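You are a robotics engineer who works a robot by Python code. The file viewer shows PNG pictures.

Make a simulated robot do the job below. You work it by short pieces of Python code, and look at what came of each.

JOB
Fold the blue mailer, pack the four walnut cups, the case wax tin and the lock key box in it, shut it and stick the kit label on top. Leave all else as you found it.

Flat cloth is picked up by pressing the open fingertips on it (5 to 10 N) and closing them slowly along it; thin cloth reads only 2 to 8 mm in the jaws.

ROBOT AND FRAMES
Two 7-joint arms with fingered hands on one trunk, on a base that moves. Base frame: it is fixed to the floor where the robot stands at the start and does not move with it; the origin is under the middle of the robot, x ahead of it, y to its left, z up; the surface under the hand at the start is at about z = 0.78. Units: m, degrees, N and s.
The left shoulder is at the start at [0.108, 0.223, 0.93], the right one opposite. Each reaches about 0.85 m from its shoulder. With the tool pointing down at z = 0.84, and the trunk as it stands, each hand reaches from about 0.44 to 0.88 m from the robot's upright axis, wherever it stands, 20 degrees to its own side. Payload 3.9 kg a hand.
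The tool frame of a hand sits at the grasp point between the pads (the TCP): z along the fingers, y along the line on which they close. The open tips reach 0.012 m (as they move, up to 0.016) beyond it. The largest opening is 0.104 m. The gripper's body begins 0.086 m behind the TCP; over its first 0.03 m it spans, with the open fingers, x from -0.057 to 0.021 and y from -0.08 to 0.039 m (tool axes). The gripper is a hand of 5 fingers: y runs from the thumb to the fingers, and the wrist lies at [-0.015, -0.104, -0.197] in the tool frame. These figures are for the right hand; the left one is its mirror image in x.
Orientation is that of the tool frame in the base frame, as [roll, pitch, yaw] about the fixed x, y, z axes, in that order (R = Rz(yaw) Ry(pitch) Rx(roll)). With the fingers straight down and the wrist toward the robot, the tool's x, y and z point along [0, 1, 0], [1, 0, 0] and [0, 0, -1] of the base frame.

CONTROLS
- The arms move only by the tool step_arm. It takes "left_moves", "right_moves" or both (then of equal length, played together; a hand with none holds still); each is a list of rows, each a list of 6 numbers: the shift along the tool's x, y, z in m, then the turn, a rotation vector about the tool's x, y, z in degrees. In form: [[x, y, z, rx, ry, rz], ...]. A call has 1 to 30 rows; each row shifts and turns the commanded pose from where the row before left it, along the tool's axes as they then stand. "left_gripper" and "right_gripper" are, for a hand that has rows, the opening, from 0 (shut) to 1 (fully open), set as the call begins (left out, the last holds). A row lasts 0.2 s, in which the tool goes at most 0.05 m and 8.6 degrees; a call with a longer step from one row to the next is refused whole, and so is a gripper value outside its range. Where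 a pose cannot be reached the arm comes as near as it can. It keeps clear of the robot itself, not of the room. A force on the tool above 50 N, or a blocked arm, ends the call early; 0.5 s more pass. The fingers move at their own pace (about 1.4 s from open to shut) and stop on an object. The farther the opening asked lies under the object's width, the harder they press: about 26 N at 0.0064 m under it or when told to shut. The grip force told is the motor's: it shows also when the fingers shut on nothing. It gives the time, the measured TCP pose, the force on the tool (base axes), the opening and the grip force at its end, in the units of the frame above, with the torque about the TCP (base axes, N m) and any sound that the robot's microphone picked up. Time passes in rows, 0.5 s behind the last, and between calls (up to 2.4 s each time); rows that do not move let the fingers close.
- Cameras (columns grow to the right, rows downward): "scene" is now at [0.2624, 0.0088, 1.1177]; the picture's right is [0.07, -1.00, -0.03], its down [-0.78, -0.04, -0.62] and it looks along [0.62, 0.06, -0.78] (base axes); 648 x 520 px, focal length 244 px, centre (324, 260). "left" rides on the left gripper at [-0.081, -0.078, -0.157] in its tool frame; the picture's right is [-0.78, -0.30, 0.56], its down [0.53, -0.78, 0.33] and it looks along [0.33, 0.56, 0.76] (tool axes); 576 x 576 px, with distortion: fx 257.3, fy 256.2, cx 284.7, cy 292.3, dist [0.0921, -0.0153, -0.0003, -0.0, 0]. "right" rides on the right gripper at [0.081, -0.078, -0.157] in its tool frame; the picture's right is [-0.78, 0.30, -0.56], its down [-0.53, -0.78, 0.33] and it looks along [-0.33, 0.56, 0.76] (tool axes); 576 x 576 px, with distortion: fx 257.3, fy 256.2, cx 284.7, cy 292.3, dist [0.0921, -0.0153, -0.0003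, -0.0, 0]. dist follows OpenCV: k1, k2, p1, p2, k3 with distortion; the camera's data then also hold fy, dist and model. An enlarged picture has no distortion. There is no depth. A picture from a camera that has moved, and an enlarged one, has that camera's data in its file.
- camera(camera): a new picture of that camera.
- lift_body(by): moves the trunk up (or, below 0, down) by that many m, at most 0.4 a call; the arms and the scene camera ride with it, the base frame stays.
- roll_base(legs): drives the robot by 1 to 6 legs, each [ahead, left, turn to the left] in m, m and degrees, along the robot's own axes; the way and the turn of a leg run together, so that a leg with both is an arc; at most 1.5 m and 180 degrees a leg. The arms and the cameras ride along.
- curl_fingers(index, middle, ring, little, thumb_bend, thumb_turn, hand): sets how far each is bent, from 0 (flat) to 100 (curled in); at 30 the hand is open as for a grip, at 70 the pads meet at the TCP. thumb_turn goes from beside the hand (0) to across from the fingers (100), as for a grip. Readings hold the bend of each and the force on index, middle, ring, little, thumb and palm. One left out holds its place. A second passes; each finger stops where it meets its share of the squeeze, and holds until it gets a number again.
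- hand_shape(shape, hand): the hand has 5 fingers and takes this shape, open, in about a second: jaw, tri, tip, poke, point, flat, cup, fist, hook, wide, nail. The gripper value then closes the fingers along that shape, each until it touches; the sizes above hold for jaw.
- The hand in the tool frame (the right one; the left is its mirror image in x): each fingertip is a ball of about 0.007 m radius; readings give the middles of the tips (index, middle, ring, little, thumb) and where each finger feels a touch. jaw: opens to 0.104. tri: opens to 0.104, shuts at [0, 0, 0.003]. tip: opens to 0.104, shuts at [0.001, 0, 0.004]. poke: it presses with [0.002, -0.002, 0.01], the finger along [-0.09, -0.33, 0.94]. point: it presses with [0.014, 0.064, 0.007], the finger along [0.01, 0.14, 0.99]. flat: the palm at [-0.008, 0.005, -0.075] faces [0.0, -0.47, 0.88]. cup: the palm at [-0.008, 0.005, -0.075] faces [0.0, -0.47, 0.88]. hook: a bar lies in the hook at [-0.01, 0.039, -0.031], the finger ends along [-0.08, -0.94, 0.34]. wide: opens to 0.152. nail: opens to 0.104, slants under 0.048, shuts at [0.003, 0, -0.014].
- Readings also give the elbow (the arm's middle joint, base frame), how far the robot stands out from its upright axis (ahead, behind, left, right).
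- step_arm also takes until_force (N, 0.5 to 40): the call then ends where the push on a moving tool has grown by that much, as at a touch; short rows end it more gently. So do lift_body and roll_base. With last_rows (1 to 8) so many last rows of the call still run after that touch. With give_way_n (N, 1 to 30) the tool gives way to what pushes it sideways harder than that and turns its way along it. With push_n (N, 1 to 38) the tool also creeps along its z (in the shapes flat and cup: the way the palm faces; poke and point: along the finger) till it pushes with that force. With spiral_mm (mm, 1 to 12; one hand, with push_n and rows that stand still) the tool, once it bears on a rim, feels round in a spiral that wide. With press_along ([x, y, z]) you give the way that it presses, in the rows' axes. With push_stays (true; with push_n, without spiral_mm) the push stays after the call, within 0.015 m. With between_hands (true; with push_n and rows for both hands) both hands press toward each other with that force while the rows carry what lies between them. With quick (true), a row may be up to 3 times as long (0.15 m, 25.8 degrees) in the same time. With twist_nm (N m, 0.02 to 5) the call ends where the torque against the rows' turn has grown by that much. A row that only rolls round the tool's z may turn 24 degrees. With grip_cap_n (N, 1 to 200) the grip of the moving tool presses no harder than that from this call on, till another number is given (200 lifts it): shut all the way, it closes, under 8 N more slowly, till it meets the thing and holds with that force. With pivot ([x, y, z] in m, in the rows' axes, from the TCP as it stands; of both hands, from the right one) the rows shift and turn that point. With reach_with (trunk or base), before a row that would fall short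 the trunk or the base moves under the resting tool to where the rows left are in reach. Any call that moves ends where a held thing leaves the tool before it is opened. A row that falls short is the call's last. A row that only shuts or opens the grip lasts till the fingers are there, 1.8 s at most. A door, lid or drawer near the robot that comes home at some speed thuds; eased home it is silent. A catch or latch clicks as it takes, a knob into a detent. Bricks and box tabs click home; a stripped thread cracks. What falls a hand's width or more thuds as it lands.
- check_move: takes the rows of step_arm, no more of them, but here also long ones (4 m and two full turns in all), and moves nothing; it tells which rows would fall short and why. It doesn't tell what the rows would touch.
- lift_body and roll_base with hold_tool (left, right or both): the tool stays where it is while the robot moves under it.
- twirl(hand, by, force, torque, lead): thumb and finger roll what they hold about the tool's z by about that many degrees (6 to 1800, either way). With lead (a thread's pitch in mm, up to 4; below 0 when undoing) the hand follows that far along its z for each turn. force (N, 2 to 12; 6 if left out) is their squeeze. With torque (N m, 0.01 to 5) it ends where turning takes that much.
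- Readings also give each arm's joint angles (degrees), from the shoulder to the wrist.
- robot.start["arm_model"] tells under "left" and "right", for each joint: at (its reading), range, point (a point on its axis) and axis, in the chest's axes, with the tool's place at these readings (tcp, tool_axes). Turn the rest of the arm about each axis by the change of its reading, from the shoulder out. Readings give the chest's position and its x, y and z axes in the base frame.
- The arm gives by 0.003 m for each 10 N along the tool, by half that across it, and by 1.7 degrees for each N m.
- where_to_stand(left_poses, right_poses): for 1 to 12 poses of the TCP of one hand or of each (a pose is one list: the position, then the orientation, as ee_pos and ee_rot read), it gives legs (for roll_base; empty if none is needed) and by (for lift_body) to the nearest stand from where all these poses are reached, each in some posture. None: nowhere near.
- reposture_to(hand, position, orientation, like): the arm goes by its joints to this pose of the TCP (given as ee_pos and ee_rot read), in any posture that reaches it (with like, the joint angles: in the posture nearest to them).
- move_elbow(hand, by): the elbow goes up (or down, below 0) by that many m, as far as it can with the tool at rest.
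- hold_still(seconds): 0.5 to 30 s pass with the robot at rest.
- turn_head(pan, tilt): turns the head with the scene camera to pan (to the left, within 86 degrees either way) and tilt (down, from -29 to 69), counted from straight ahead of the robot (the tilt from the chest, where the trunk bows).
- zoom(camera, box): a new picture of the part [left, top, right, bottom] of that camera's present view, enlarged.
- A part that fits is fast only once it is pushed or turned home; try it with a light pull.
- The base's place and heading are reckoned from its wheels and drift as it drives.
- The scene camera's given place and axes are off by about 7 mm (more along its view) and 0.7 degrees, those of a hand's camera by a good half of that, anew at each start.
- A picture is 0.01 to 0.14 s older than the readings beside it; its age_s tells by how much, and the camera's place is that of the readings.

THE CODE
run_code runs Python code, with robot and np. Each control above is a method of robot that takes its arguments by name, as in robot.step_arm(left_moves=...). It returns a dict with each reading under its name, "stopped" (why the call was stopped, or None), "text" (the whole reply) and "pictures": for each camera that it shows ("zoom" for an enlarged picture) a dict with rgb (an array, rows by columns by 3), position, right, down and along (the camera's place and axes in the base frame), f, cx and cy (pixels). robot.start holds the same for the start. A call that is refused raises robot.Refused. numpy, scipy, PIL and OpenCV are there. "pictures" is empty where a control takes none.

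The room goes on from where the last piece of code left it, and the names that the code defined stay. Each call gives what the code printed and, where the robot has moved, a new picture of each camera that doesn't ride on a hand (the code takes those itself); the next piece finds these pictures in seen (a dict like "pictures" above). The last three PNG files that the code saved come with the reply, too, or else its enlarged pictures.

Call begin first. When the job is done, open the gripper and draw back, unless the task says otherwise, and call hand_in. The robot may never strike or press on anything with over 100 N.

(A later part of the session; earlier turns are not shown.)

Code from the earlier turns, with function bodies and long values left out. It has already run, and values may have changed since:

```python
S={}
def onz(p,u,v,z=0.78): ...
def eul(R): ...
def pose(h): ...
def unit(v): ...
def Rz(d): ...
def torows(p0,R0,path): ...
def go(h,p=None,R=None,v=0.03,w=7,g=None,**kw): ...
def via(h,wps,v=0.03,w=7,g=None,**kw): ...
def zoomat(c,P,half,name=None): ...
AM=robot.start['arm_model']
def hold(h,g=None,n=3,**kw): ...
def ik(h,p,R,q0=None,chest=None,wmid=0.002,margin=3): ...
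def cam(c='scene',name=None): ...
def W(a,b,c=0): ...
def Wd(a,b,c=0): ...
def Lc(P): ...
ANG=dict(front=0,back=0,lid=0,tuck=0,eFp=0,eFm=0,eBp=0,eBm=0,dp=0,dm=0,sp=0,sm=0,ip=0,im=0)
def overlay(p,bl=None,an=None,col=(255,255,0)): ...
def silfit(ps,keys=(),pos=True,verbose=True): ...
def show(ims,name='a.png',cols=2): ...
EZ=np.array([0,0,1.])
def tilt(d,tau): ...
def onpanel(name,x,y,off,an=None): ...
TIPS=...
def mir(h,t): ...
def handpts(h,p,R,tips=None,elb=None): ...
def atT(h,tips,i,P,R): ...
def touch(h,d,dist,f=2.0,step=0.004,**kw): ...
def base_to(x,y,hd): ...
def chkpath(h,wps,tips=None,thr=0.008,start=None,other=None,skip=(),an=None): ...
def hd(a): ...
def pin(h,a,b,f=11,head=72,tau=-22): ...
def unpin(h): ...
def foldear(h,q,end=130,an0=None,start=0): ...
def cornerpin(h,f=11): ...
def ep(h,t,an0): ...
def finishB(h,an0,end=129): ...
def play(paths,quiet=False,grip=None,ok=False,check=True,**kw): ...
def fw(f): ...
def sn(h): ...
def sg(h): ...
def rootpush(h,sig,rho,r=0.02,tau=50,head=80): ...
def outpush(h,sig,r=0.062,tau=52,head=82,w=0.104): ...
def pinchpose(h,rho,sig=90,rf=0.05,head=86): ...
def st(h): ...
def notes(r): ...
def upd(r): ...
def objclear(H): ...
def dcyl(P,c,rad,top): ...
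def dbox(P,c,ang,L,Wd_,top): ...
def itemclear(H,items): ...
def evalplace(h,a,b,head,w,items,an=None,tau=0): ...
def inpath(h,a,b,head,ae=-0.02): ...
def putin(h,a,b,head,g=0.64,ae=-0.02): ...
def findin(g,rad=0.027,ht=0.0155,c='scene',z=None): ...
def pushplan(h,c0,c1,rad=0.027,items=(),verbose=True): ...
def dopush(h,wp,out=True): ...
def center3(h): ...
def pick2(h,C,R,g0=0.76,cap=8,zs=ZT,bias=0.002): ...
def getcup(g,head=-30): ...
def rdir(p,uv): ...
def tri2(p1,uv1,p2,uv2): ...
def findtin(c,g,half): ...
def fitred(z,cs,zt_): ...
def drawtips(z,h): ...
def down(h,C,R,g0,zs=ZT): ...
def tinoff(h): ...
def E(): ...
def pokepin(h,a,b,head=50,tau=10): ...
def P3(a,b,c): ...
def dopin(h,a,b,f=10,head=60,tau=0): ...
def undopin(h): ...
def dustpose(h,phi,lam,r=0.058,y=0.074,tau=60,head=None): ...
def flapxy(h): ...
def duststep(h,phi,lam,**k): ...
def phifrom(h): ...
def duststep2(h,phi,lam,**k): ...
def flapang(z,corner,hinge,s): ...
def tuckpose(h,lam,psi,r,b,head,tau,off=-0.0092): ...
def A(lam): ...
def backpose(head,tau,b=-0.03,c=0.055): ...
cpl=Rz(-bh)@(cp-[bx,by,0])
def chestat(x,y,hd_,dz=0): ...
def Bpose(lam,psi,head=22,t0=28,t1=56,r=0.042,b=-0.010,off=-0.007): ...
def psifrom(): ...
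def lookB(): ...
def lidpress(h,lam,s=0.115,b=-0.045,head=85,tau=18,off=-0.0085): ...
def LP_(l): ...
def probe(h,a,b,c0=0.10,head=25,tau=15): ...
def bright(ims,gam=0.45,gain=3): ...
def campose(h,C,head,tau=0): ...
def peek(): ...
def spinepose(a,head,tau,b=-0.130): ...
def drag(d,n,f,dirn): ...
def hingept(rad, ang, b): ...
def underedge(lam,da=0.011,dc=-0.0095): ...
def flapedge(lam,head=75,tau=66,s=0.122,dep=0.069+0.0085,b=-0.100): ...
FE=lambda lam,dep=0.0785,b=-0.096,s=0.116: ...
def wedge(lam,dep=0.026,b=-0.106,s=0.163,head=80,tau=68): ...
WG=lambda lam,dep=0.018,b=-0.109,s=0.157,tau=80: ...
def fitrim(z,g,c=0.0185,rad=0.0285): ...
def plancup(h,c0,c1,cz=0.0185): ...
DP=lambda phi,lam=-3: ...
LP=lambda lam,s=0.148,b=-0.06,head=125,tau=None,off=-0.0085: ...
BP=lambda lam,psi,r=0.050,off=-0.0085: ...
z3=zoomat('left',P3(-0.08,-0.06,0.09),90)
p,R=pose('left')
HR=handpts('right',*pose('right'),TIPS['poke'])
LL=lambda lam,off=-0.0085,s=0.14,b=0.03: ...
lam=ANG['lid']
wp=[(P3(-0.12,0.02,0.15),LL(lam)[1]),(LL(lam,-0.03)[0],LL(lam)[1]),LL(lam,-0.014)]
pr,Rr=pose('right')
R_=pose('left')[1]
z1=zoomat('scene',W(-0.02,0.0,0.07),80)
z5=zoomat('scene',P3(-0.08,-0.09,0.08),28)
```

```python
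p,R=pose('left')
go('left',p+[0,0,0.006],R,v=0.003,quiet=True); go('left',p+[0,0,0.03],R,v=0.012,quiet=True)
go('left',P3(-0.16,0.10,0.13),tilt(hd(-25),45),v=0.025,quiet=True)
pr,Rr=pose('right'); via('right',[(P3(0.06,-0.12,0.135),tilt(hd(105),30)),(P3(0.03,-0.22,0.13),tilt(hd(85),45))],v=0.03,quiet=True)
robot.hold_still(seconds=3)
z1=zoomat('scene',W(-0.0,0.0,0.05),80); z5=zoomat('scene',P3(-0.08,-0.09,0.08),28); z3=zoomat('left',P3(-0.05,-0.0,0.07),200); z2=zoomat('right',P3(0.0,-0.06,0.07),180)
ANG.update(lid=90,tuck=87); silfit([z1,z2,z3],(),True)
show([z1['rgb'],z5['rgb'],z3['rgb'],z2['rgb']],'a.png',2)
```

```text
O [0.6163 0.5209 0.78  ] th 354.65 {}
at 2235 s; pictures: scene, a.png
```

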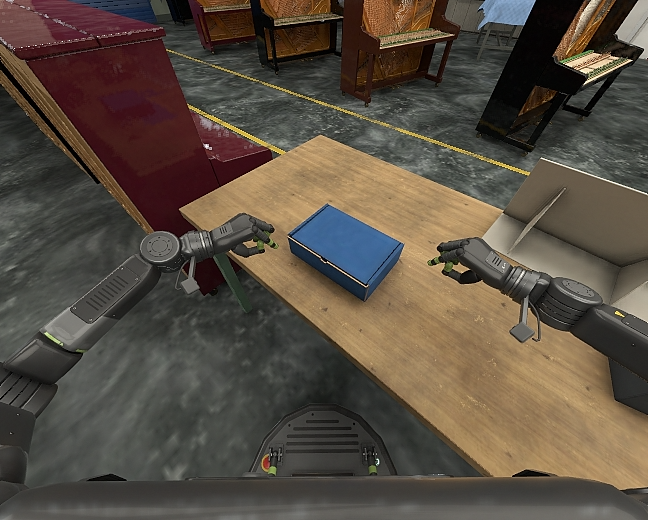

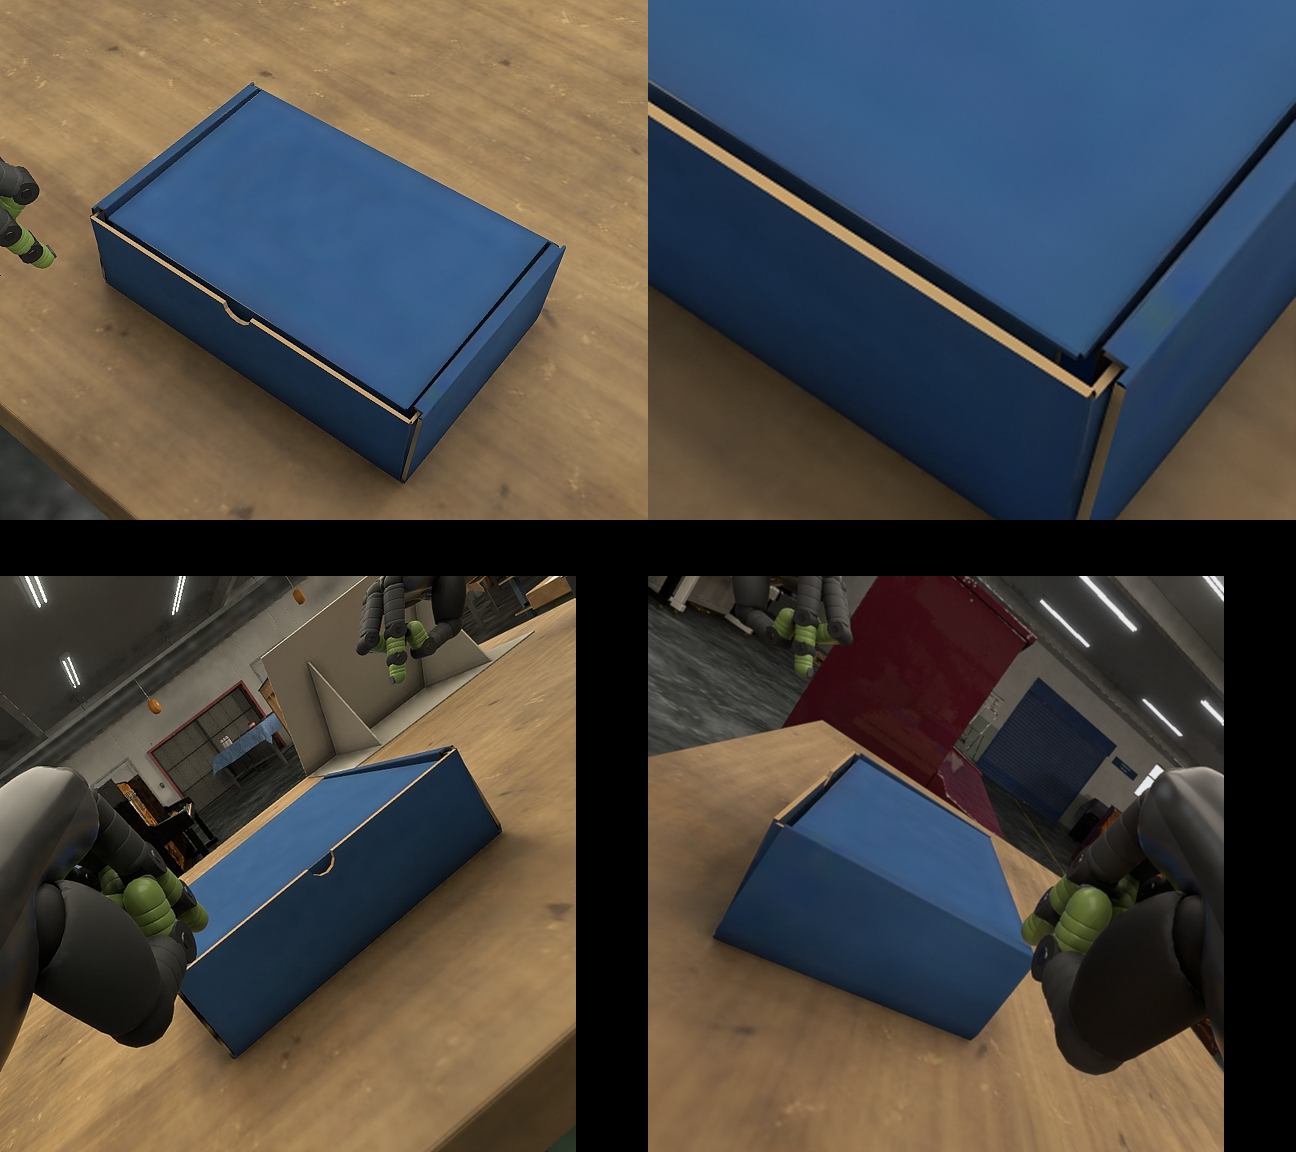

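```python
pb,Rb=backpose(120,40,b=-0.02,c=0.058)
wpR=[(P3(0.09,-0.2,0.13),tilt(hd(105),42)),(pb+Wd(0.012,0,0.06),Rb),(pb+Wd(0.008,0,0.0),Rb)]
print(chkpath('right',wpR,tips=TIPS['poke'],thr=0.008))
Rf=tilt(hd(-15),62)
pf=atT('left',TIPS['poke'],0,P3(-0.110,-0.025,0.066),Rf)
wpL=[(pf+Wd(-0.02,0.02,0.02),Rf),(pf,Rf)]
print(chkpath('left',wpL+[(pf+Wd(0.012,0),Rf)],tips=TIPS['poke'],thr=0.008))
via('right',wpR,v=0.025,quiet=True,until_force=4); go('right',pb+Wd(0.002,0),Rb,v=0.003,quiet=True,until_force=2,ok=True); st('right')
via('left',wpL,v=0.02,quiet=True,until_force=4)
za=zoomat('scene',P3(-0.085,-0.115,0.07),16)
touch('left',Wd(1,0),0.02,f=1.5,step=0.002); st('left')
hold('left',None,12,push_n=5,press_along=[float(x) for x in Rf.T@Wd(1,0)]); st('left'); st('right')
zb=zoomat('scene',P3(-0.085,-0.115,0.07),16)
p,R=pose('left'); go('left',p+Wd(-0.015,0),R,v=0.004,quiet=True)
zc=zoomat('scene',P3(-0.085,-0.115,0.07),16); z1=zoomat('scene',W(-0.0,0.0,0.05),80)
show([za['rgb'],zb['rgb'],zc['rgb'],z1['rgb']],'a.png',2)
```

```text
{'f0d/back': 6}
{'f0d/front': -3, 'f0d/tuck': 6}
 thumb [ 0.1095 -0.0484  0.0897] idx [ 0.0967 -0.0195  0.0585] mid [ 0.1244 -0.0451  0.0939] w 0.0 [0.0, 0.0, 0.0, 0.1, 0.1, 0.0] [0.2, -0.5, -1.1] other [-0.5, -0.5, -0.4]
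left t=2258.6 pos=[0.5161, 0.5068, 0.8488] err=[-5.   1.   0.8]mm 0.2deg F=[-0.4, -0.1, 0.2] w=0.0 ff=[0.0, 0.0, 0.1, 0.0, 0.0, 0.0] touch=None
  NOTE: ["stopped in row 9 (left hand): the force on the tool changed by as much as was asked; the commanded pose now lies on the row's line, as far along as the tool got"]
 thumb [-0.136  -0.0194  0.0852] idx [-0.0968 -0.0269  0.066 ] mid [-0.1382 -0.0052  0.0871] w 0.0 [0.0, 0.0, 0.1, 0.0, 0.0, 0.0] [-0.4, -0.1, 0.2] other [1.1, -0.5, 0.1]
 thumb [-0.131  -0.0186  0.0837] idx [-0.09   -0.0259  0.0669] mid [-0.1332 -0.0043  0.0856] w 0.0 [3.1, 0.0, 0.0, 0.0, 0.1, 0.1] [-2.3, 0.3, -1.0] other [3.9, 0.6, 1.0]
 thumb [ 0.1103 -0.0488  0.0907] idx [ 0.1004 -0.0287  0.056 ] mid [ 0.1252 -0.0454  0.0949] w 0.0 [3.2, 0.0, 0.0, 0.0, 0.1, 0.0] [3.9, 0.6, 1.0] other [-2.3, 0.3, -1.0]
at 2263 s; pictures: scene, a.png
```

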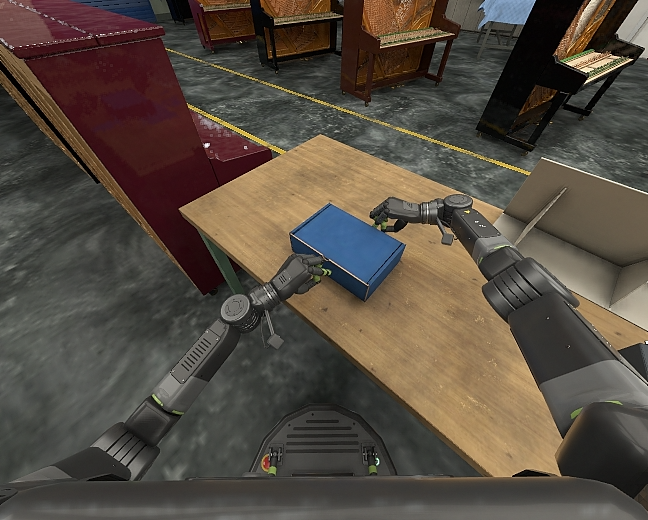

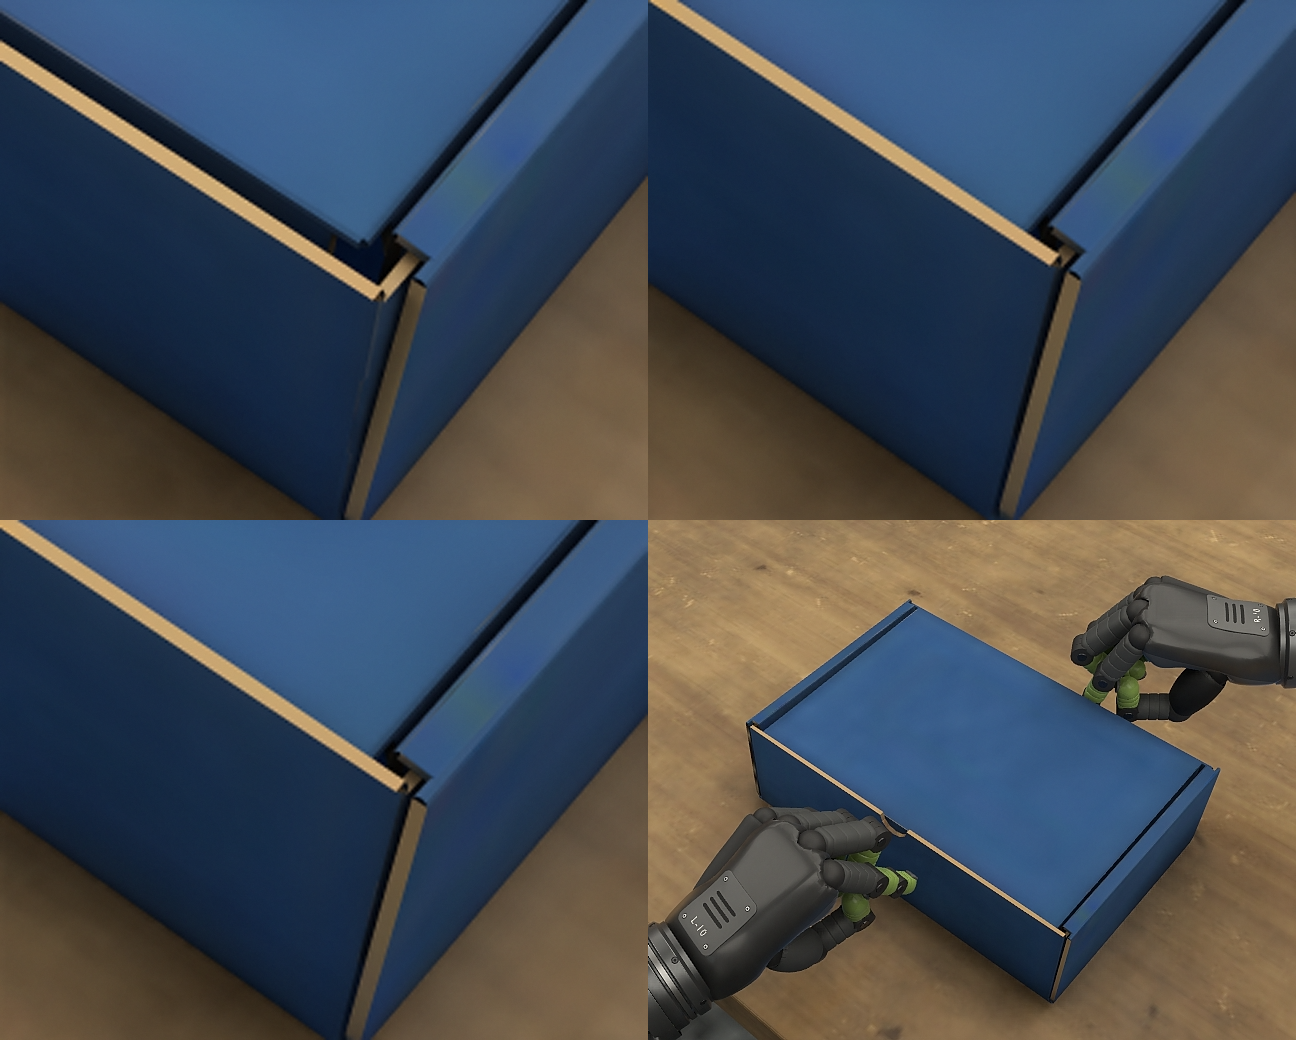

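```python
pr,Rr=pose('right')
via('right',[(pr+Wd(0.012,0,0.0),Rr),(pr+Wd(0.016,0,0.07),Rr),(P3(0.09,-0.2,0.15),tilt(hd(105),42))],v=0.02,quiet=True)
p,R=pose('left'); via('left',[(p+Wd(-0.03,0.05,0.07),R),(P3(-0.10,0.16,0.17),tilt(hd(-25),45))],v=0.03,quiet=True)
z1=zoomat('scene',W(-0.0,0.0,0.05),80); z3=zoomat('left',P3(-0.05,-0.0,0.07),200); z2=zoomat('right',P3(0.0,-0.06,0.07),180)
ANG.update(lid=91.5,tuck=88,front=90); silfit([z1,z2,z3],(),True)
upd(robot.turn_head(pan=-60,tilt=42))
ps=cam('scene'); zd=zoomat('scene',np.array([0.72,-0.16,0.86]),70)
show([ps['rgb'],zd['rgb'],overlay(z1)],'a.png',2)
print([k for k in S if not k.startswith(('left','right'))])
```

```text
O [0.6191 0.5191 0.78  ] th 353.75 {}
['stopped', 'text', 't', 'trunk travel left (down, up)', 'robot x, y, heading', 'stands out', 'chest position', 'chest axes', 'head pan, tilt', 'stopped in row 17 (right hand)', 'stopped in row 16 (left hand)', 'stopped in row 10 (right hand)', 'stopped in row 7 (right hand)', 'stopped in row 5 (left hand)', 'stopped in row 4 (left hand)', 'stopped in row 8 (left hand)', 'stopped in row 7 (left hand)', 'stopped in row 5 (right hand)', 'stopped in row 6 (left hand)', 'stopped in row 2 (right hand)', 'stopped in row 9 (right hand)', 'stopped in row 13 (right hand)', 'stopped in row 16 (right hand)', 'stopped in row 6 (right hand)', 'heard', 'stopped in row 8 (right hand)', 'stopped in row 2 (left hand)', 'stopped in row 9 (left hand)', 'stopped in row 12 (right hand)']
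at 2272 s; pictures: scene, a.png
```

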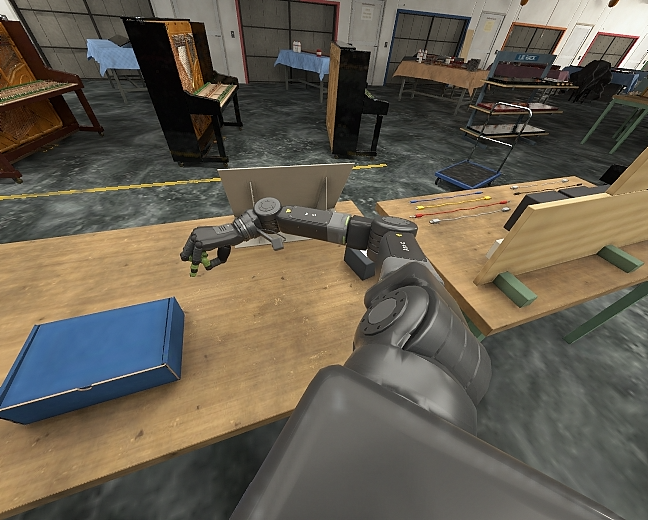

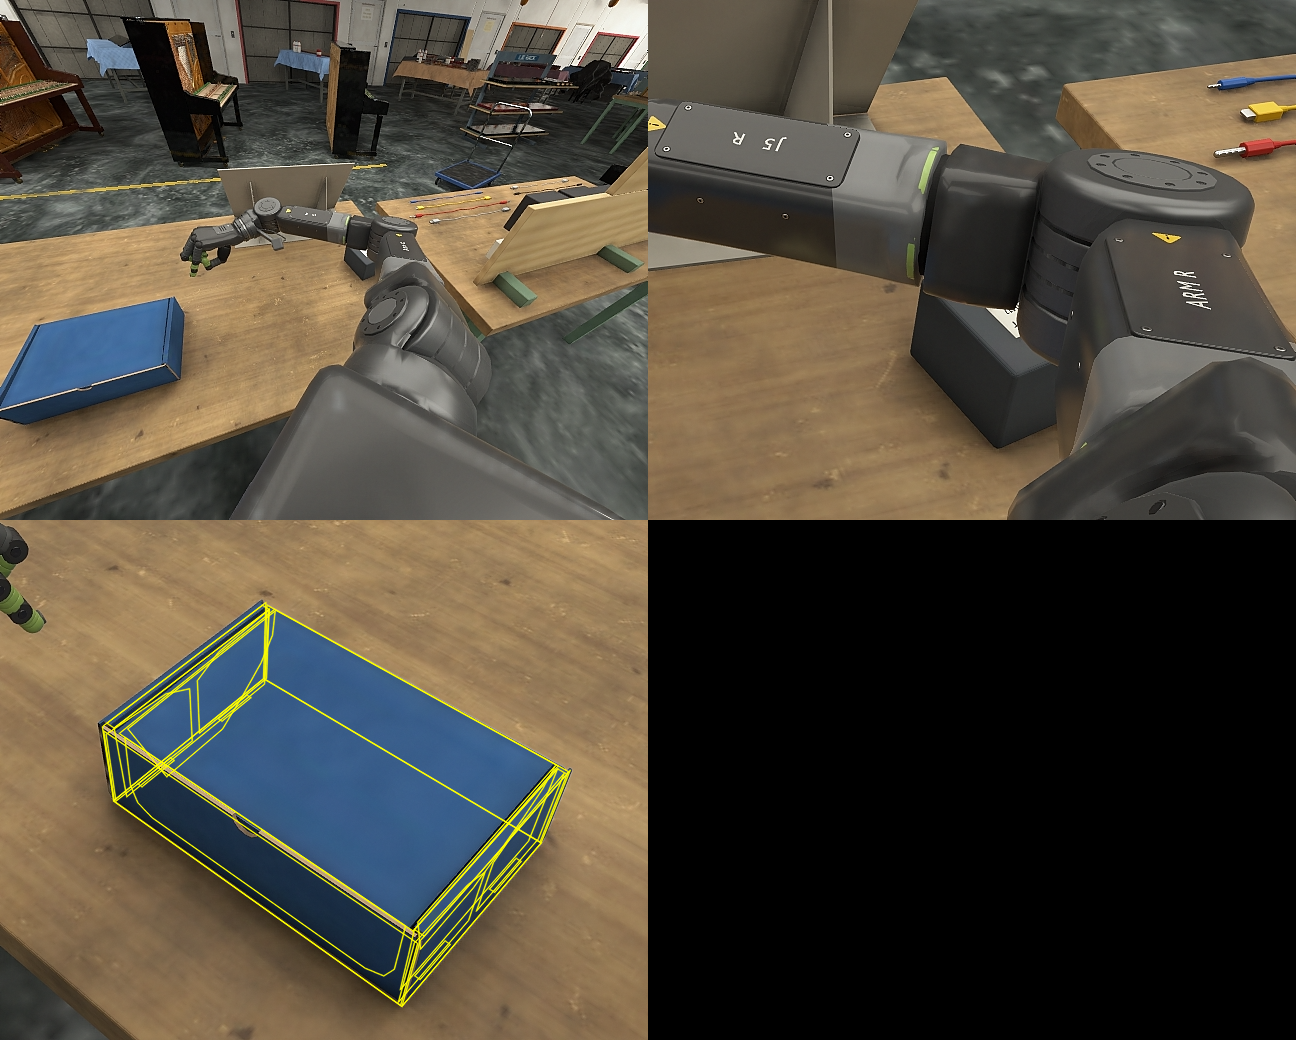

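```python
bx,by,bh=S['robot x, y, heading']; print(bx,by,bh,S['chest position'],S['stands out'],S['trunk travel left (down, up)'])
def rel(x,y,z): 
    bx,by,bh=S['robot x, y, heading']; q=Rz(bh)@np.array([x,y,0.]); return np.array([bx+q[0],by+q[1],z])
def reld(a): return Rz(S['robot x, y, heading'][2]+a)@np.array([1.,0,0])
pR=(rel(0.56,-0.20,1.0),tilt(reld(25),55)); pL=(rel(0.56,0.22,1.0),tilt(reld(-25),55))
print(pR[0],pL[0],pose('right')[0],pose('left')[0])
print(robot.check_move(right_moves=torows(*pose('right'),[pR]))['text'][:100]); print(robot.check_move(left_moves=torows(*pose('left'),[pL]))['text'][:100])
```

```text
0.1202 0.256 35.1 [0.1136, 0.249, 1.141] [0.632, 0.391, 0.504, 0.587] [-0.255, 0.137]
[0.69336489 0.414373   1.        ] [0.45186269 0.75799588 1.        ] [0.6875 0.3169 0.9293] [0.5302 0.6915 0.9542]
every row is in reach
right fingertips at the last pose, as now bent (base frame): [[0.693, 0.415, 1
every row is in reach
left fingertips at the last pose, as now bent (base frame): [[0.456, 0.755, 0.
at 2272 s; pictures: scene
```

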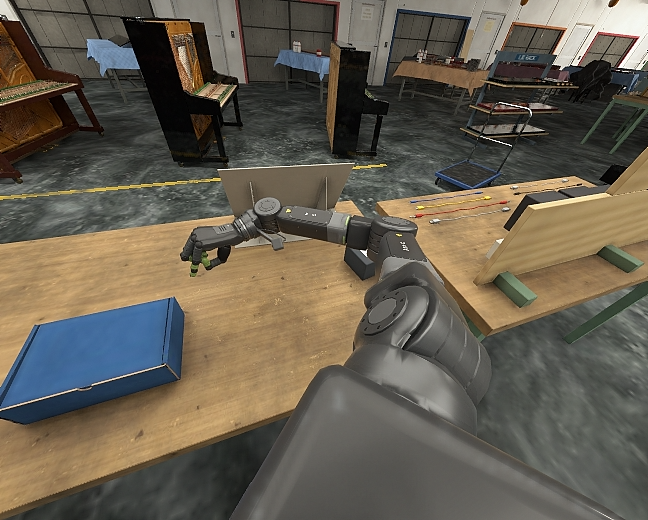

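```python
via('right',[(pose('right')[0]+[0,0,0.04],pose('right')[1]),pR],v=0.035,quiet=True); via('left',[pL],v=0.035,quiet=True)
print(S['right_elbow'],S['left_elbow'],S['stands out'])
upd(robot.move_elbow(hand='right',by=-0.12)); print(S['right_elbow'],S['stands out'],S['right_joint angles'])
ps=cam('scene'); zd=zoomat('scene',np.array([0.72,-0.16,0.86]),70)
show([ps['rgb'],zd['rgb']],'a.png',2)
```

```text
[0.5359, -0.0817, 1.0493] [-0.059, 0.7704, 1.0959] [0.577, 0.391, 0.594, 0.59]
[0.4872, -0.0522, 0.937] [0.576, 0.391, 0.594, 0.545] [24.2, 48.8, -21.5, 117.1, 22.9, -21.1, 31.7]
at 2278 s; pictures: scene, a.png
```

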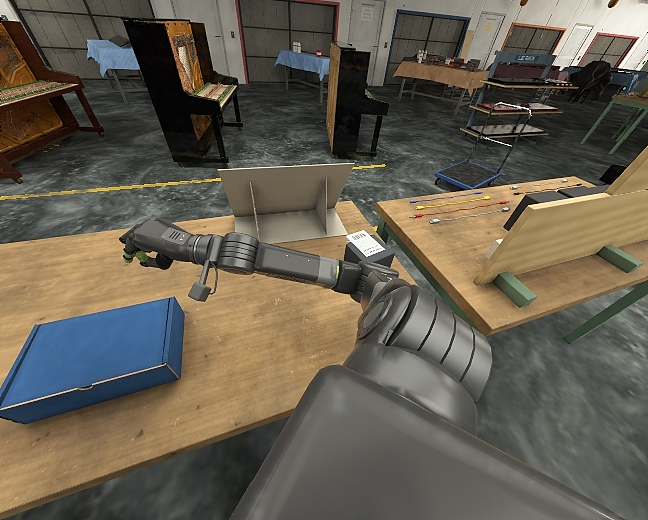

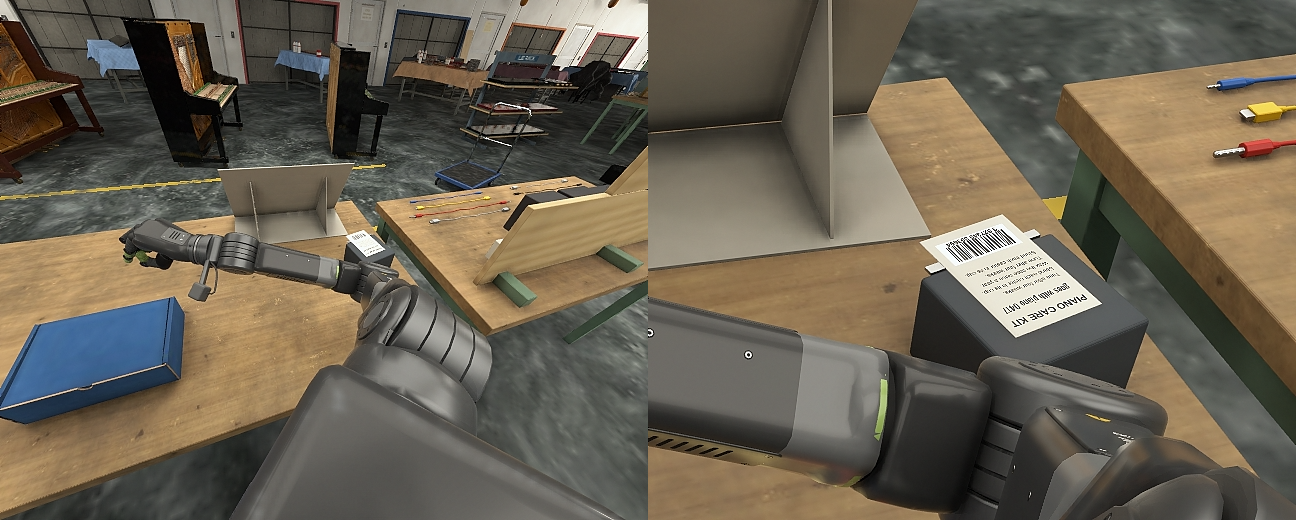

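```python
for nm,uv,z in (('board foot',(478,283),0.80),('table2 corner',(489,331),0.78),('table2 far',(377,202),0.78),('foot',(528,303),0.78),('board foot2',(640,255),0.80)):
    print(nm,np.round(onz(ps,uv[0],uv[1],z),3))
for z in (0.9,0.95,1.0,1.05): print(z,np.round(onz(ps,530,205,z),3))
LC=[(921-648,241),(1003-648,214),(1102-648,305),(1010-648,337)]
for z in (0.85,0.86,0.87): print(z,[np.round(onz(zd,u,v,z),3).tolist() for u,v in LC])
print(np.round(onz(zd,912-648,352,0.78),3),[np.round(onz(zd,921-648,277,z),3).tolist() for z in (0.84,0.85,0.86)])
zd0=zd
```

```text
board foot [ 0.45  -0.462  0.8  ]
table2 corner [ 0.32  -0.364  0.78 ]
table2 far [ 1.007 -0.458  0.78 ]
foot [ 0.337 -0.567  0.78 ]
board foot2 [ 0.301 -1.196  0.8  ]
0.9 [ 0.617 -0.893  0.9  ]
0.95 [ 0.574 -0.771  0.95 ]
1.0 [ 0.53  -0.649  1.   ]
1.05 [ 0.487 -0.527  1.05 ]
0.85 [[0.762, -0.144, 0.85], [0.768, -0.219, 0.85], [0.652, -0.229, 0.85], [0.649, -0.15, 0.85]]
0.86 [[0.751, -0.137, 0.86], [0.757, -0.211, 0.86], [0.644, -0.22, 0.86], [0.64, -0.143, 0.86]]
0.87 [[0.74, -0.129, 0.87], [0.746, -0.202, 0.87], [0.635, -0.211, 0.87], [0.632, -0.135, 0.87]]
[ 0.721 -0.124  0.78 ] [[0.735, -0.131, 0.84], [0.726, -0.124, 0.85], [0.716, -0.117, 0.86]]
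at 2278 s; pictures: none, as the robot has not moved
```

```python
upd(robot.move_elbow(hand='right',by=0.04)); print(S['right_elbow'])
r=upd(robot.roll_base(legs=[[0.,0.,-25.],[0.,0.,-20.]])); print(S['robot x, y, heading'],r['stopped'])
base_to(0.13,0.16,S['robot x, y, heading'][2])
upd(robot.turn_head(pan=-10,tilt=42))
ps=cam('scene'); zd=zoomat('scene',np.array([0.70,-0.175,0.86]),50)
pr_=cam('right'); pl=cam('left')
show([ps['rgb'],zd['rgb'],pr_['rgb'],pl['rgb']],'a.png',2)
print(pose('right')[0],pose('left')[0])
```

```text
[0.5068, -0.0702, 0.9736]
[0.1194, 0.2537, -10.1] None
base [0.1325, 0.1601, -10.4] None
[ 0.6455 -0.1377  1.0017] [0.7224 0.2755 0.9996]
at 2285 s; pictures: scene, a.png
```

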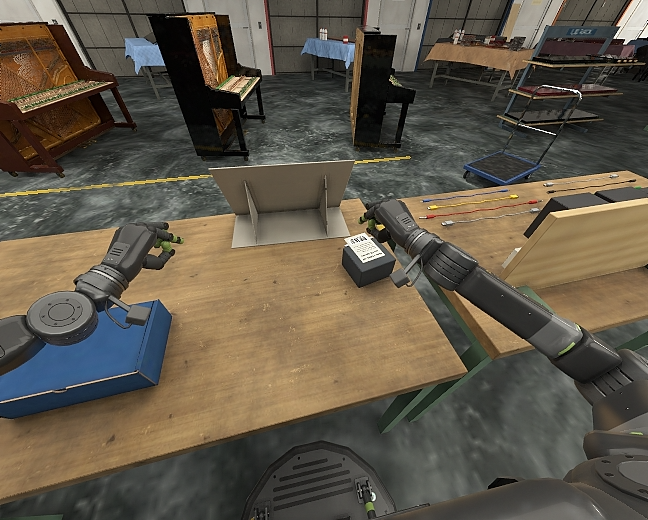

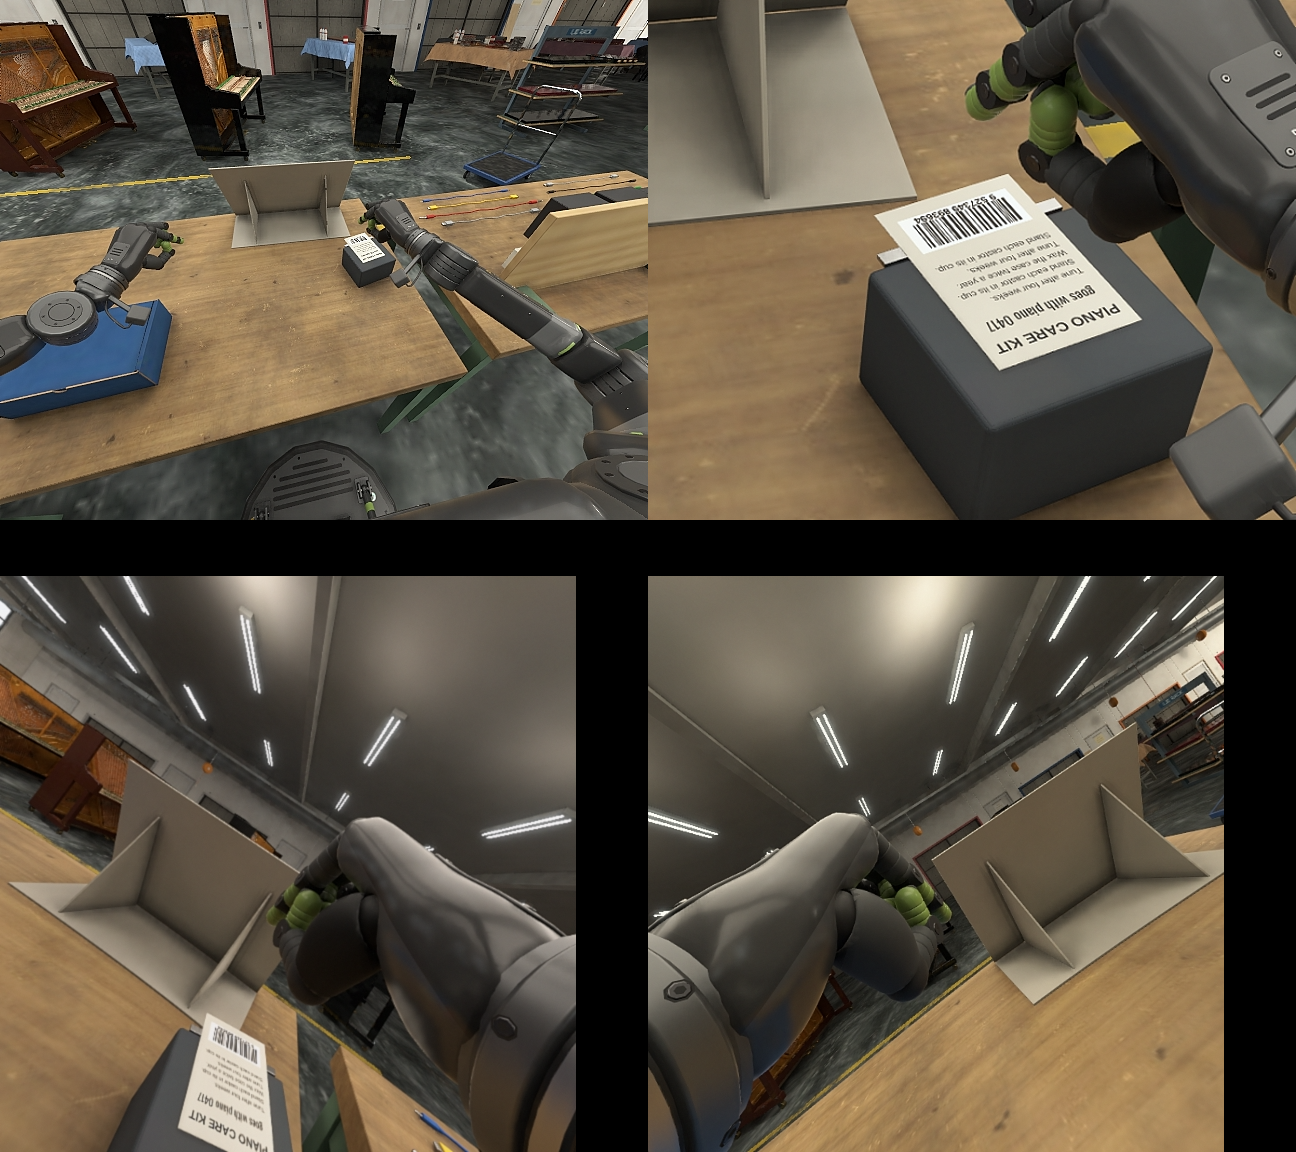

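```python
def wd(a): return Rz(a)@np.array([1.,0,0])
def camp(h,C,head,tau): R=tilt(wd(head),tau); return np.array(C)-R@mir(h,[0.081,-0.078,-0.157]),R
pR2=camp('right',(0.60,-0.14,1.10),5,10); print(pR2[0])
pL2=(np.array([0.80,-0.03,0.89]),tilt(wd(-85),60))
print(robot.check_move(right_moves=torows(*pose('right'),[pR2]))['text'][:100])
wpl=[(np.array([0.77,0.12,0.95]),tilt(wd(-65),58)),pL2]
print(robot.check_move(left_moves=torows(*pose('left'),wpl))['text'][:300])
for nm,uv,z in (('sign base L',(232,247),0.78),('sign base R',(351,237),0.78)):
    print(nm,np.round(onz(ps,uv[0],uv[1],z),3))
```

```text
[ 0.71074134 -0.2116208   0.95892974]
every row is in reach
right fingertips at the last pose, as now bent (base frame): [[0.711, -0.21, 0
left hand would fall short: row 2 (row 2: the arm is stretched; short by 0.037 m and 4.0 degrees; the last pose is in reach with the trunk moved by -0.15 m; with reach_with the robot looks for a place from which the rows are in reach)
left fingertips at the last pose, as now bent (base frame): [[0.7
sign base L [0.921 0.193 0.78 ]
sign base R [ 0.828 -0.217  0.78 ]
at 2285 s; pictures: scene
```

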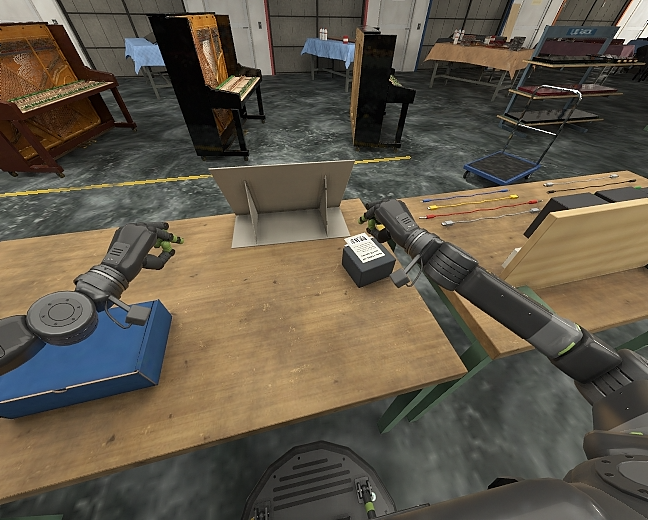

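```python
via('right',[pR2],v=0.03,quiet=True); print(S['right_elbow'])
zr=zoomat('right',np.array([0.70,-0.175,0.86]),90); zd=zoomat('scene',np.array([0.70,-0.175,0.86]),40)
show([zr['rgb'],zd['rgb']],'a.png',2)
```

```text
[0.2925, -0.3362, 1.0756]
at 2287 s; pictures: scene, a.png
```

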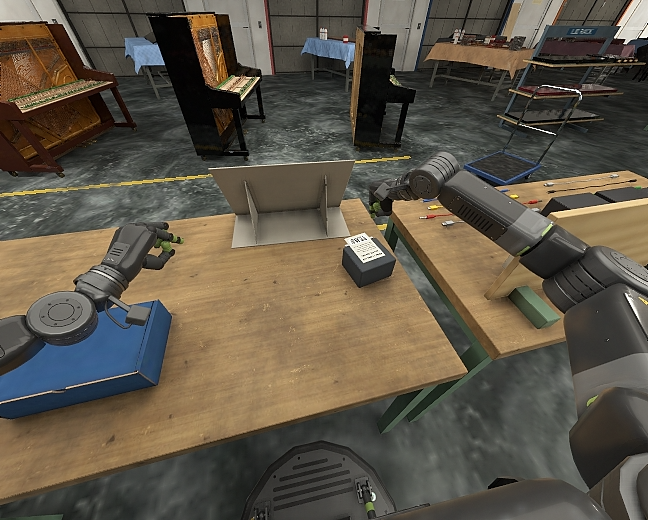

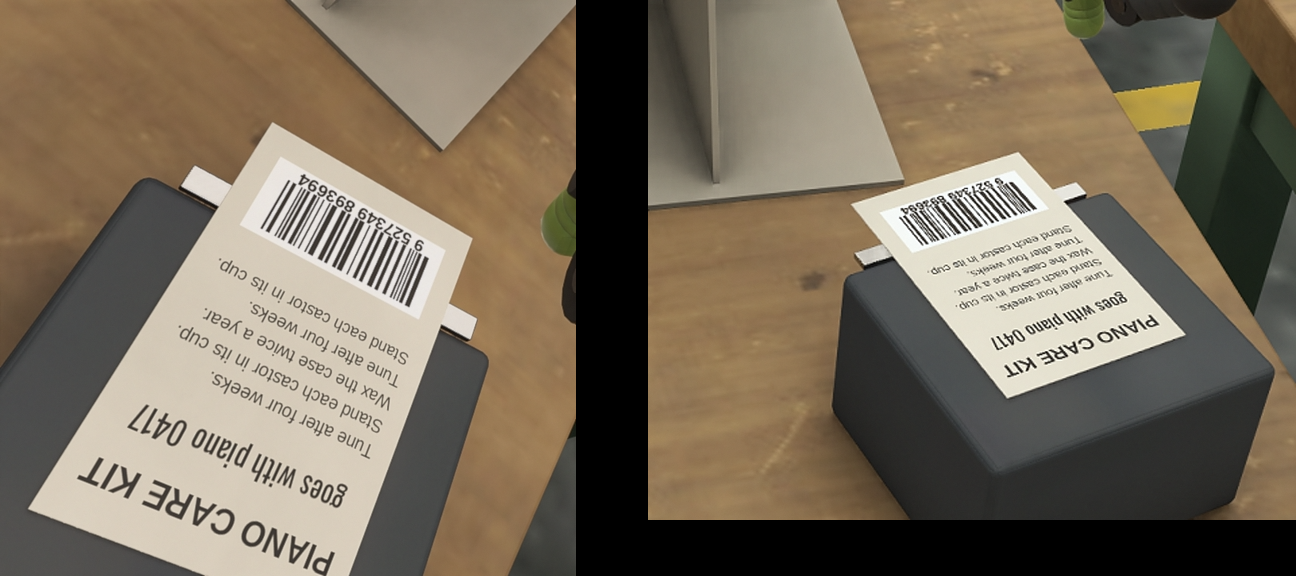

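```python
pts={'farL':((273,122),(851-648,204)),'farR':((472,238),(1019-648,152)),'nearL':((28,511),(1008-648,397)),
 'barL far':((194,166),(854-648,254)),'barL near':((180,187),(862-648,264)),'barR far':((477,318),(1078-648,183)),'barR near':((471,339),(1086-648,191)),'sign':((441,149),(903-648,182))}
LB={}
for k,(a_,b_) in pts.items():
    P_,e=tri2(zr,a_,zd,b_); LB[k]=P_; print(k,np.round(P_,4),round(e,4))
print(np.linalg.norm(LB['farL']-LB['farR']),np.linalg.norm(LB['farL']-LB['nearL']),np.degrees(np.arctan2(*(LB['farL']-LB['nearL'])[1::-1])))
print(np.round(onz(zr,441,149,0.783),4),np.round(onz(zd,903-648,182,0.783),4))
```

```text
farL [ 0.7449 -0.1451  0.8589] 0.0012
farR [ 0.7483 -0.2188  0.8615] 0.0009
nearL [ 0.6315 -0.1533  0.8613] 0.0007
barL far [ 0.7196 -0.135   0.8579] 0.0012
barL near [ 0.7122 -0.1353  0.8588] 0.0022
barR far [ 0.7255 -0.2324  0.86  ] 0.0
barR near [ 0.7176 -0.2318  0.8624] 0.0013
sign [ 0.8255 -0.2128  0.7857] 0.001
0.07380072442783575 0.11378388516722678 4.1416167423897665
[ 0.827  -0.2137  0.783 ] [ 0.8289 -0.2142  0.783 ]
at 2287 s; pictures: none, as the robot has not moved
```

```python
LH=3.5; ux=wd(LH); uy=wd(LH+90); FE0=np.array([0.7466,-0.182,0.860])
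def LBp(a,b,c=0): return FE0+ux*a+uy*b+np.array([0,0,c])
Rg=tilt(wd(-95),66); Pg=LBp(-0.011,0.022)-Rg@np.array([0,0,0.004])
print(Pg,eul(Rg),Pg+Rg@np.array([0.015,-0.104,-0.197]))
poses=[list(Pg)+list(eul(Rg)),list(Pg+[0,0.07,0.0])+list(eul(Rg)),list(Pg+[0.03,0,0.06])+list(eul(Rg))]
poses=[[float(x) for x in p] for p in poses]
r=robot.where_to_stand(left_poses=poses); print(r['text'])
print(np.round(onz(ps,385,432,0.0),3),np.round(onz(ps,410,420,0.0),3),[np.round(onz(ps,320,441,z),3).tolist() for z in (0.2,0.3)],[np.round(onz(ps,398,497,z),3).tolist() for z in (0.2,0.3)])
print(S['chest axes'])
```

```text
[ 0.73459593 -0.15707229  0.86162695] [114.   0.  -5.] [0.76891088 0.06304364 0.84674534]
legs: [[0.15, 0.0, 0.0]]
by: -0.1
[ 0.325 -0.233  0.   ] [ 0.323 -0.369  0.   ] [[0.375, 0.069, 0.2], [0.363, 0.074, 0.3]] [[0.135, -0.126, 0.2], [0.144, -0.104, 0.3]]
[[0.9811, -0.1802, -0.0699], [0.1806, 0.9836, -0.0003], [0.0688, -0.0124, 0.9976]]
at 2287 s; pictures: scene
```

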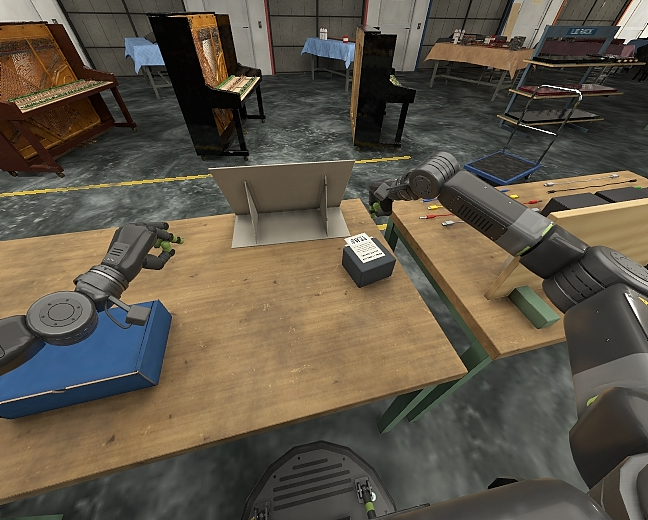

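```python
print(cpl, S['chest position'], AM['left']['range'])
cz=S['chest position'][2]-cpl[2]
for x,y,hdg in ((0.18,0.12,-25),(0.18,0.14,-35),(0.18,0.10,-15),(0.17,0.16,-45)):
  for dz in (-0.05,-0.12):
    ch=chestat(x,y,hdg,cz+dz); out=[]
    for P_ in (Pg,Pg+[0.04,0,0.0]):
        q,e,ea,pts=ik('left',P_,Rg,None,ch); out.append((np.round(q).tolist(),round(e,3),round(ea,1),np.round(pts[3],2).tolist()))
    print(x,y,hdg,dz,out)
```

```text
[-0.01168292  0.00281236  1.1456    ] [0.1207, 0.1623, 1.1401] [[-66.0, 170.0], [-23.0, 147.0], [-147.0, 147.0], [2.0, 144.0], [-164.0, 164.0], [-115.0, 115.0], [-172.0, 172.0]]
0.18 0.12 -25 -0.05 [([58.0, 19.0, -63.0, 51.0, -6.0, 49.0, 63.0], np.float64(0.0), np.float64(0.0), [0.57, 0.29, 0.91]), ([64.0, 12.0, -65.0, 30.0, -5.0, 61.0, 63.0], np.float64(0.0), np.float64(0.0), [0.58, 0.24, 0.94])]
0.18 0.12 -25 -0.12 [([63.0, 24.0, -63.0, 62.0, -7.0, 41.0, 70.0], np.float64(0.0), np.float64(0.0), [0.59, 0.31, 0.87]), ([67.0, 19.0, -64.0, 46.0, -7.0, 50.0, 71.0], np.float64(0.0), np.float64(0.0), [0.6, 0.27, 0.89])]
0.18 0.14 -35 -0.05 [([51.0, 30.0, -55.0, 63.0, -6.0, 42.0, 62.0], np.float64(0.0), np.float64(0.0), [0.6, 0.31, 0.9]), ([57.0, 27.0, -57.0, 48.0, -6.0, 51.0, 63.0], np.float64(0.0), np.float64(0.0), [0.61, 0.28, 0.92])]
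0.18 0.14 -35 -0.12 [([58.0, 36.0, -60.0, 72.0, -1.0, 34.0, 66.0], np.float64(0.0), np.float64(0.0), [0.62, 0.33, 0.87]), ([61.0, 32.0, -58.0, 60.0, -7.0, 43.0, 71.0], np.float64(0.0), np.float64(0.0), [0.62, 0.3, 0.87])]
0.18 0.1 -15 -0.05 [([64.0, 5.0, -71.0, 34.0, -3.0, 59.0, 63.0], np.float64(0.0), np.float64(0.0), [0.55, 0.25, 0.94]), ([71.0, -5.0, -89.0, 8.0, 15.0, 71.0, 62.0], np.float64(0.007), np.float64(2.3), [0.54, 0.19, 0.97])]
0.18 0.1 -15 -0.12 [([68.0, 11.0, -70.0, 49.0, -5.0, 49.0, 70.0], np.float64(0.0), np.float64(0.0), [0.56, 0.28, 0.89]), ([73.0, 2.0, -71.0, 24.0, -4.0, 63.0, 70.0], np.float64(0.0), np.float64(0.0), [0.56, 0.22, 0.91])]
0.17 0.16 -45 -0.05 [([50.0, 43.0, -60.0, 69.0, 12.0, 39.0, 50.0], np.float64(0.0), np.float64(0.0), [0.63, 0.32, 0.92]), ([50.0, 38.0, -50.0, 57.0, -3.0, 47.0, 62.0], np.float64(0.0), np.float64(0.0), [0.62, 0.29, 0.91])]
0.17 0.16 -45 -0.12 [([56.0, 49.0, -62.0, 78.0, 15.0, 32.0, 54.0], np.float64(0.0), np.float64(0.0), [0.65, 0.34, 0.89]), ([57.0, 45.0, -57.0, 67.0, 3.0, 39.0, 65.0], np.float64(0.0), np.float64(0.0), [0.64, 0.32, 0.88])]
at 2287 s; pictures: none, as the robot has not moved
```

```python
pR3=(rel(0.53,-0.04,1.02),tilt(reld(40),45))
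print(robot.check_move(right_moves=torows(*pose('right'),[pR3]))['text'][:100])
via('right',[(np.array([0.70,-0.15,1.0]),tilt(wd(15),25)),pR3],v=0.035,quiet=True); print(S['right_elbow'],S['stands out'],pose('right')[0])
e=np.array(S['right_elbow']); bx,by,bh=S['robot x, y, heading']; er=Rz(-bh)@(e-[bx,by,0]); print(er, np.array([0.18,0.10,0])+Rz(-30)@er)
```

```text
every row is in reach
right fingertips at the last pose, as now bent (base frame): [[0.646, 0.027, 1
[0.2758, -0.3155, 0.9996] [0.577, 0.391, 0.595, 0.517] [0.646  0.0252 1.0223]
[ 0.2268007 -0.4419182  0.9996   ] [ 0.15545607 -0.39611273  0.9996    ]
at 2290 s; pictures: scene
```

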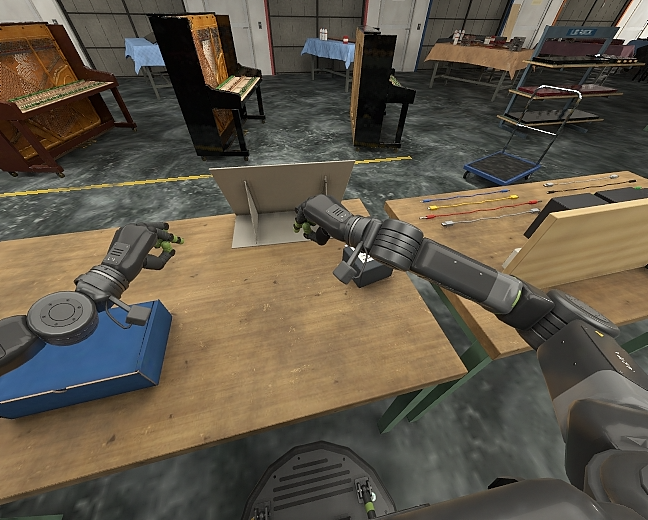

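```python
r=upd(robot.roll_base(legs=[[0.,0.,float(-30-S['robot x, y, heading'][2])]])); print(S['robot x, y, heading'],r['stopped'])
base_to(0.178,0.10,S['robot x, y, heading'][2])
upd(robot.turn_head(pan=8,tilt=42))
upd(robot.hand_shape(shape='tip',hand='left'))
print(S['left_fingertips'],S['left_grip_width'],pose('left')[0],pose('right')[0],S['right_elbow'],S['left_elbow'])
zr=zoomat('right',np.array([0.71,-0.175,0.86]),90); zd=zoomat('scene',np.array([0.71,-0.175,0.86]),40); zl=zoomat('left',np.array([0.71,-0.175,0.86]),90)
show([zr['rgb'],zd['rgb'],zl['rgb']],'a.png',2)
```

```text
[0.1326, 0.1579, -30.9] None
base [0.1753, 0.1055, -31.0] None
[[0.0001, 0.0562, 0.003], [0.0075, -0.0042, -0.0466], [0.0252, -0.007, -0.0554], [0.0362, -0.0082, -0.0616], [-0.0004, -0.0569, 0.002]] 0.0957 [0.7726 0.0046 0.9975] [ 0.6123 -0.2045  1.0222] [0.1523, -0.3953, 0.9967] [0.5731, 0.4782, 1.0955]
at 2296 s; pictures: scene, a.png
```

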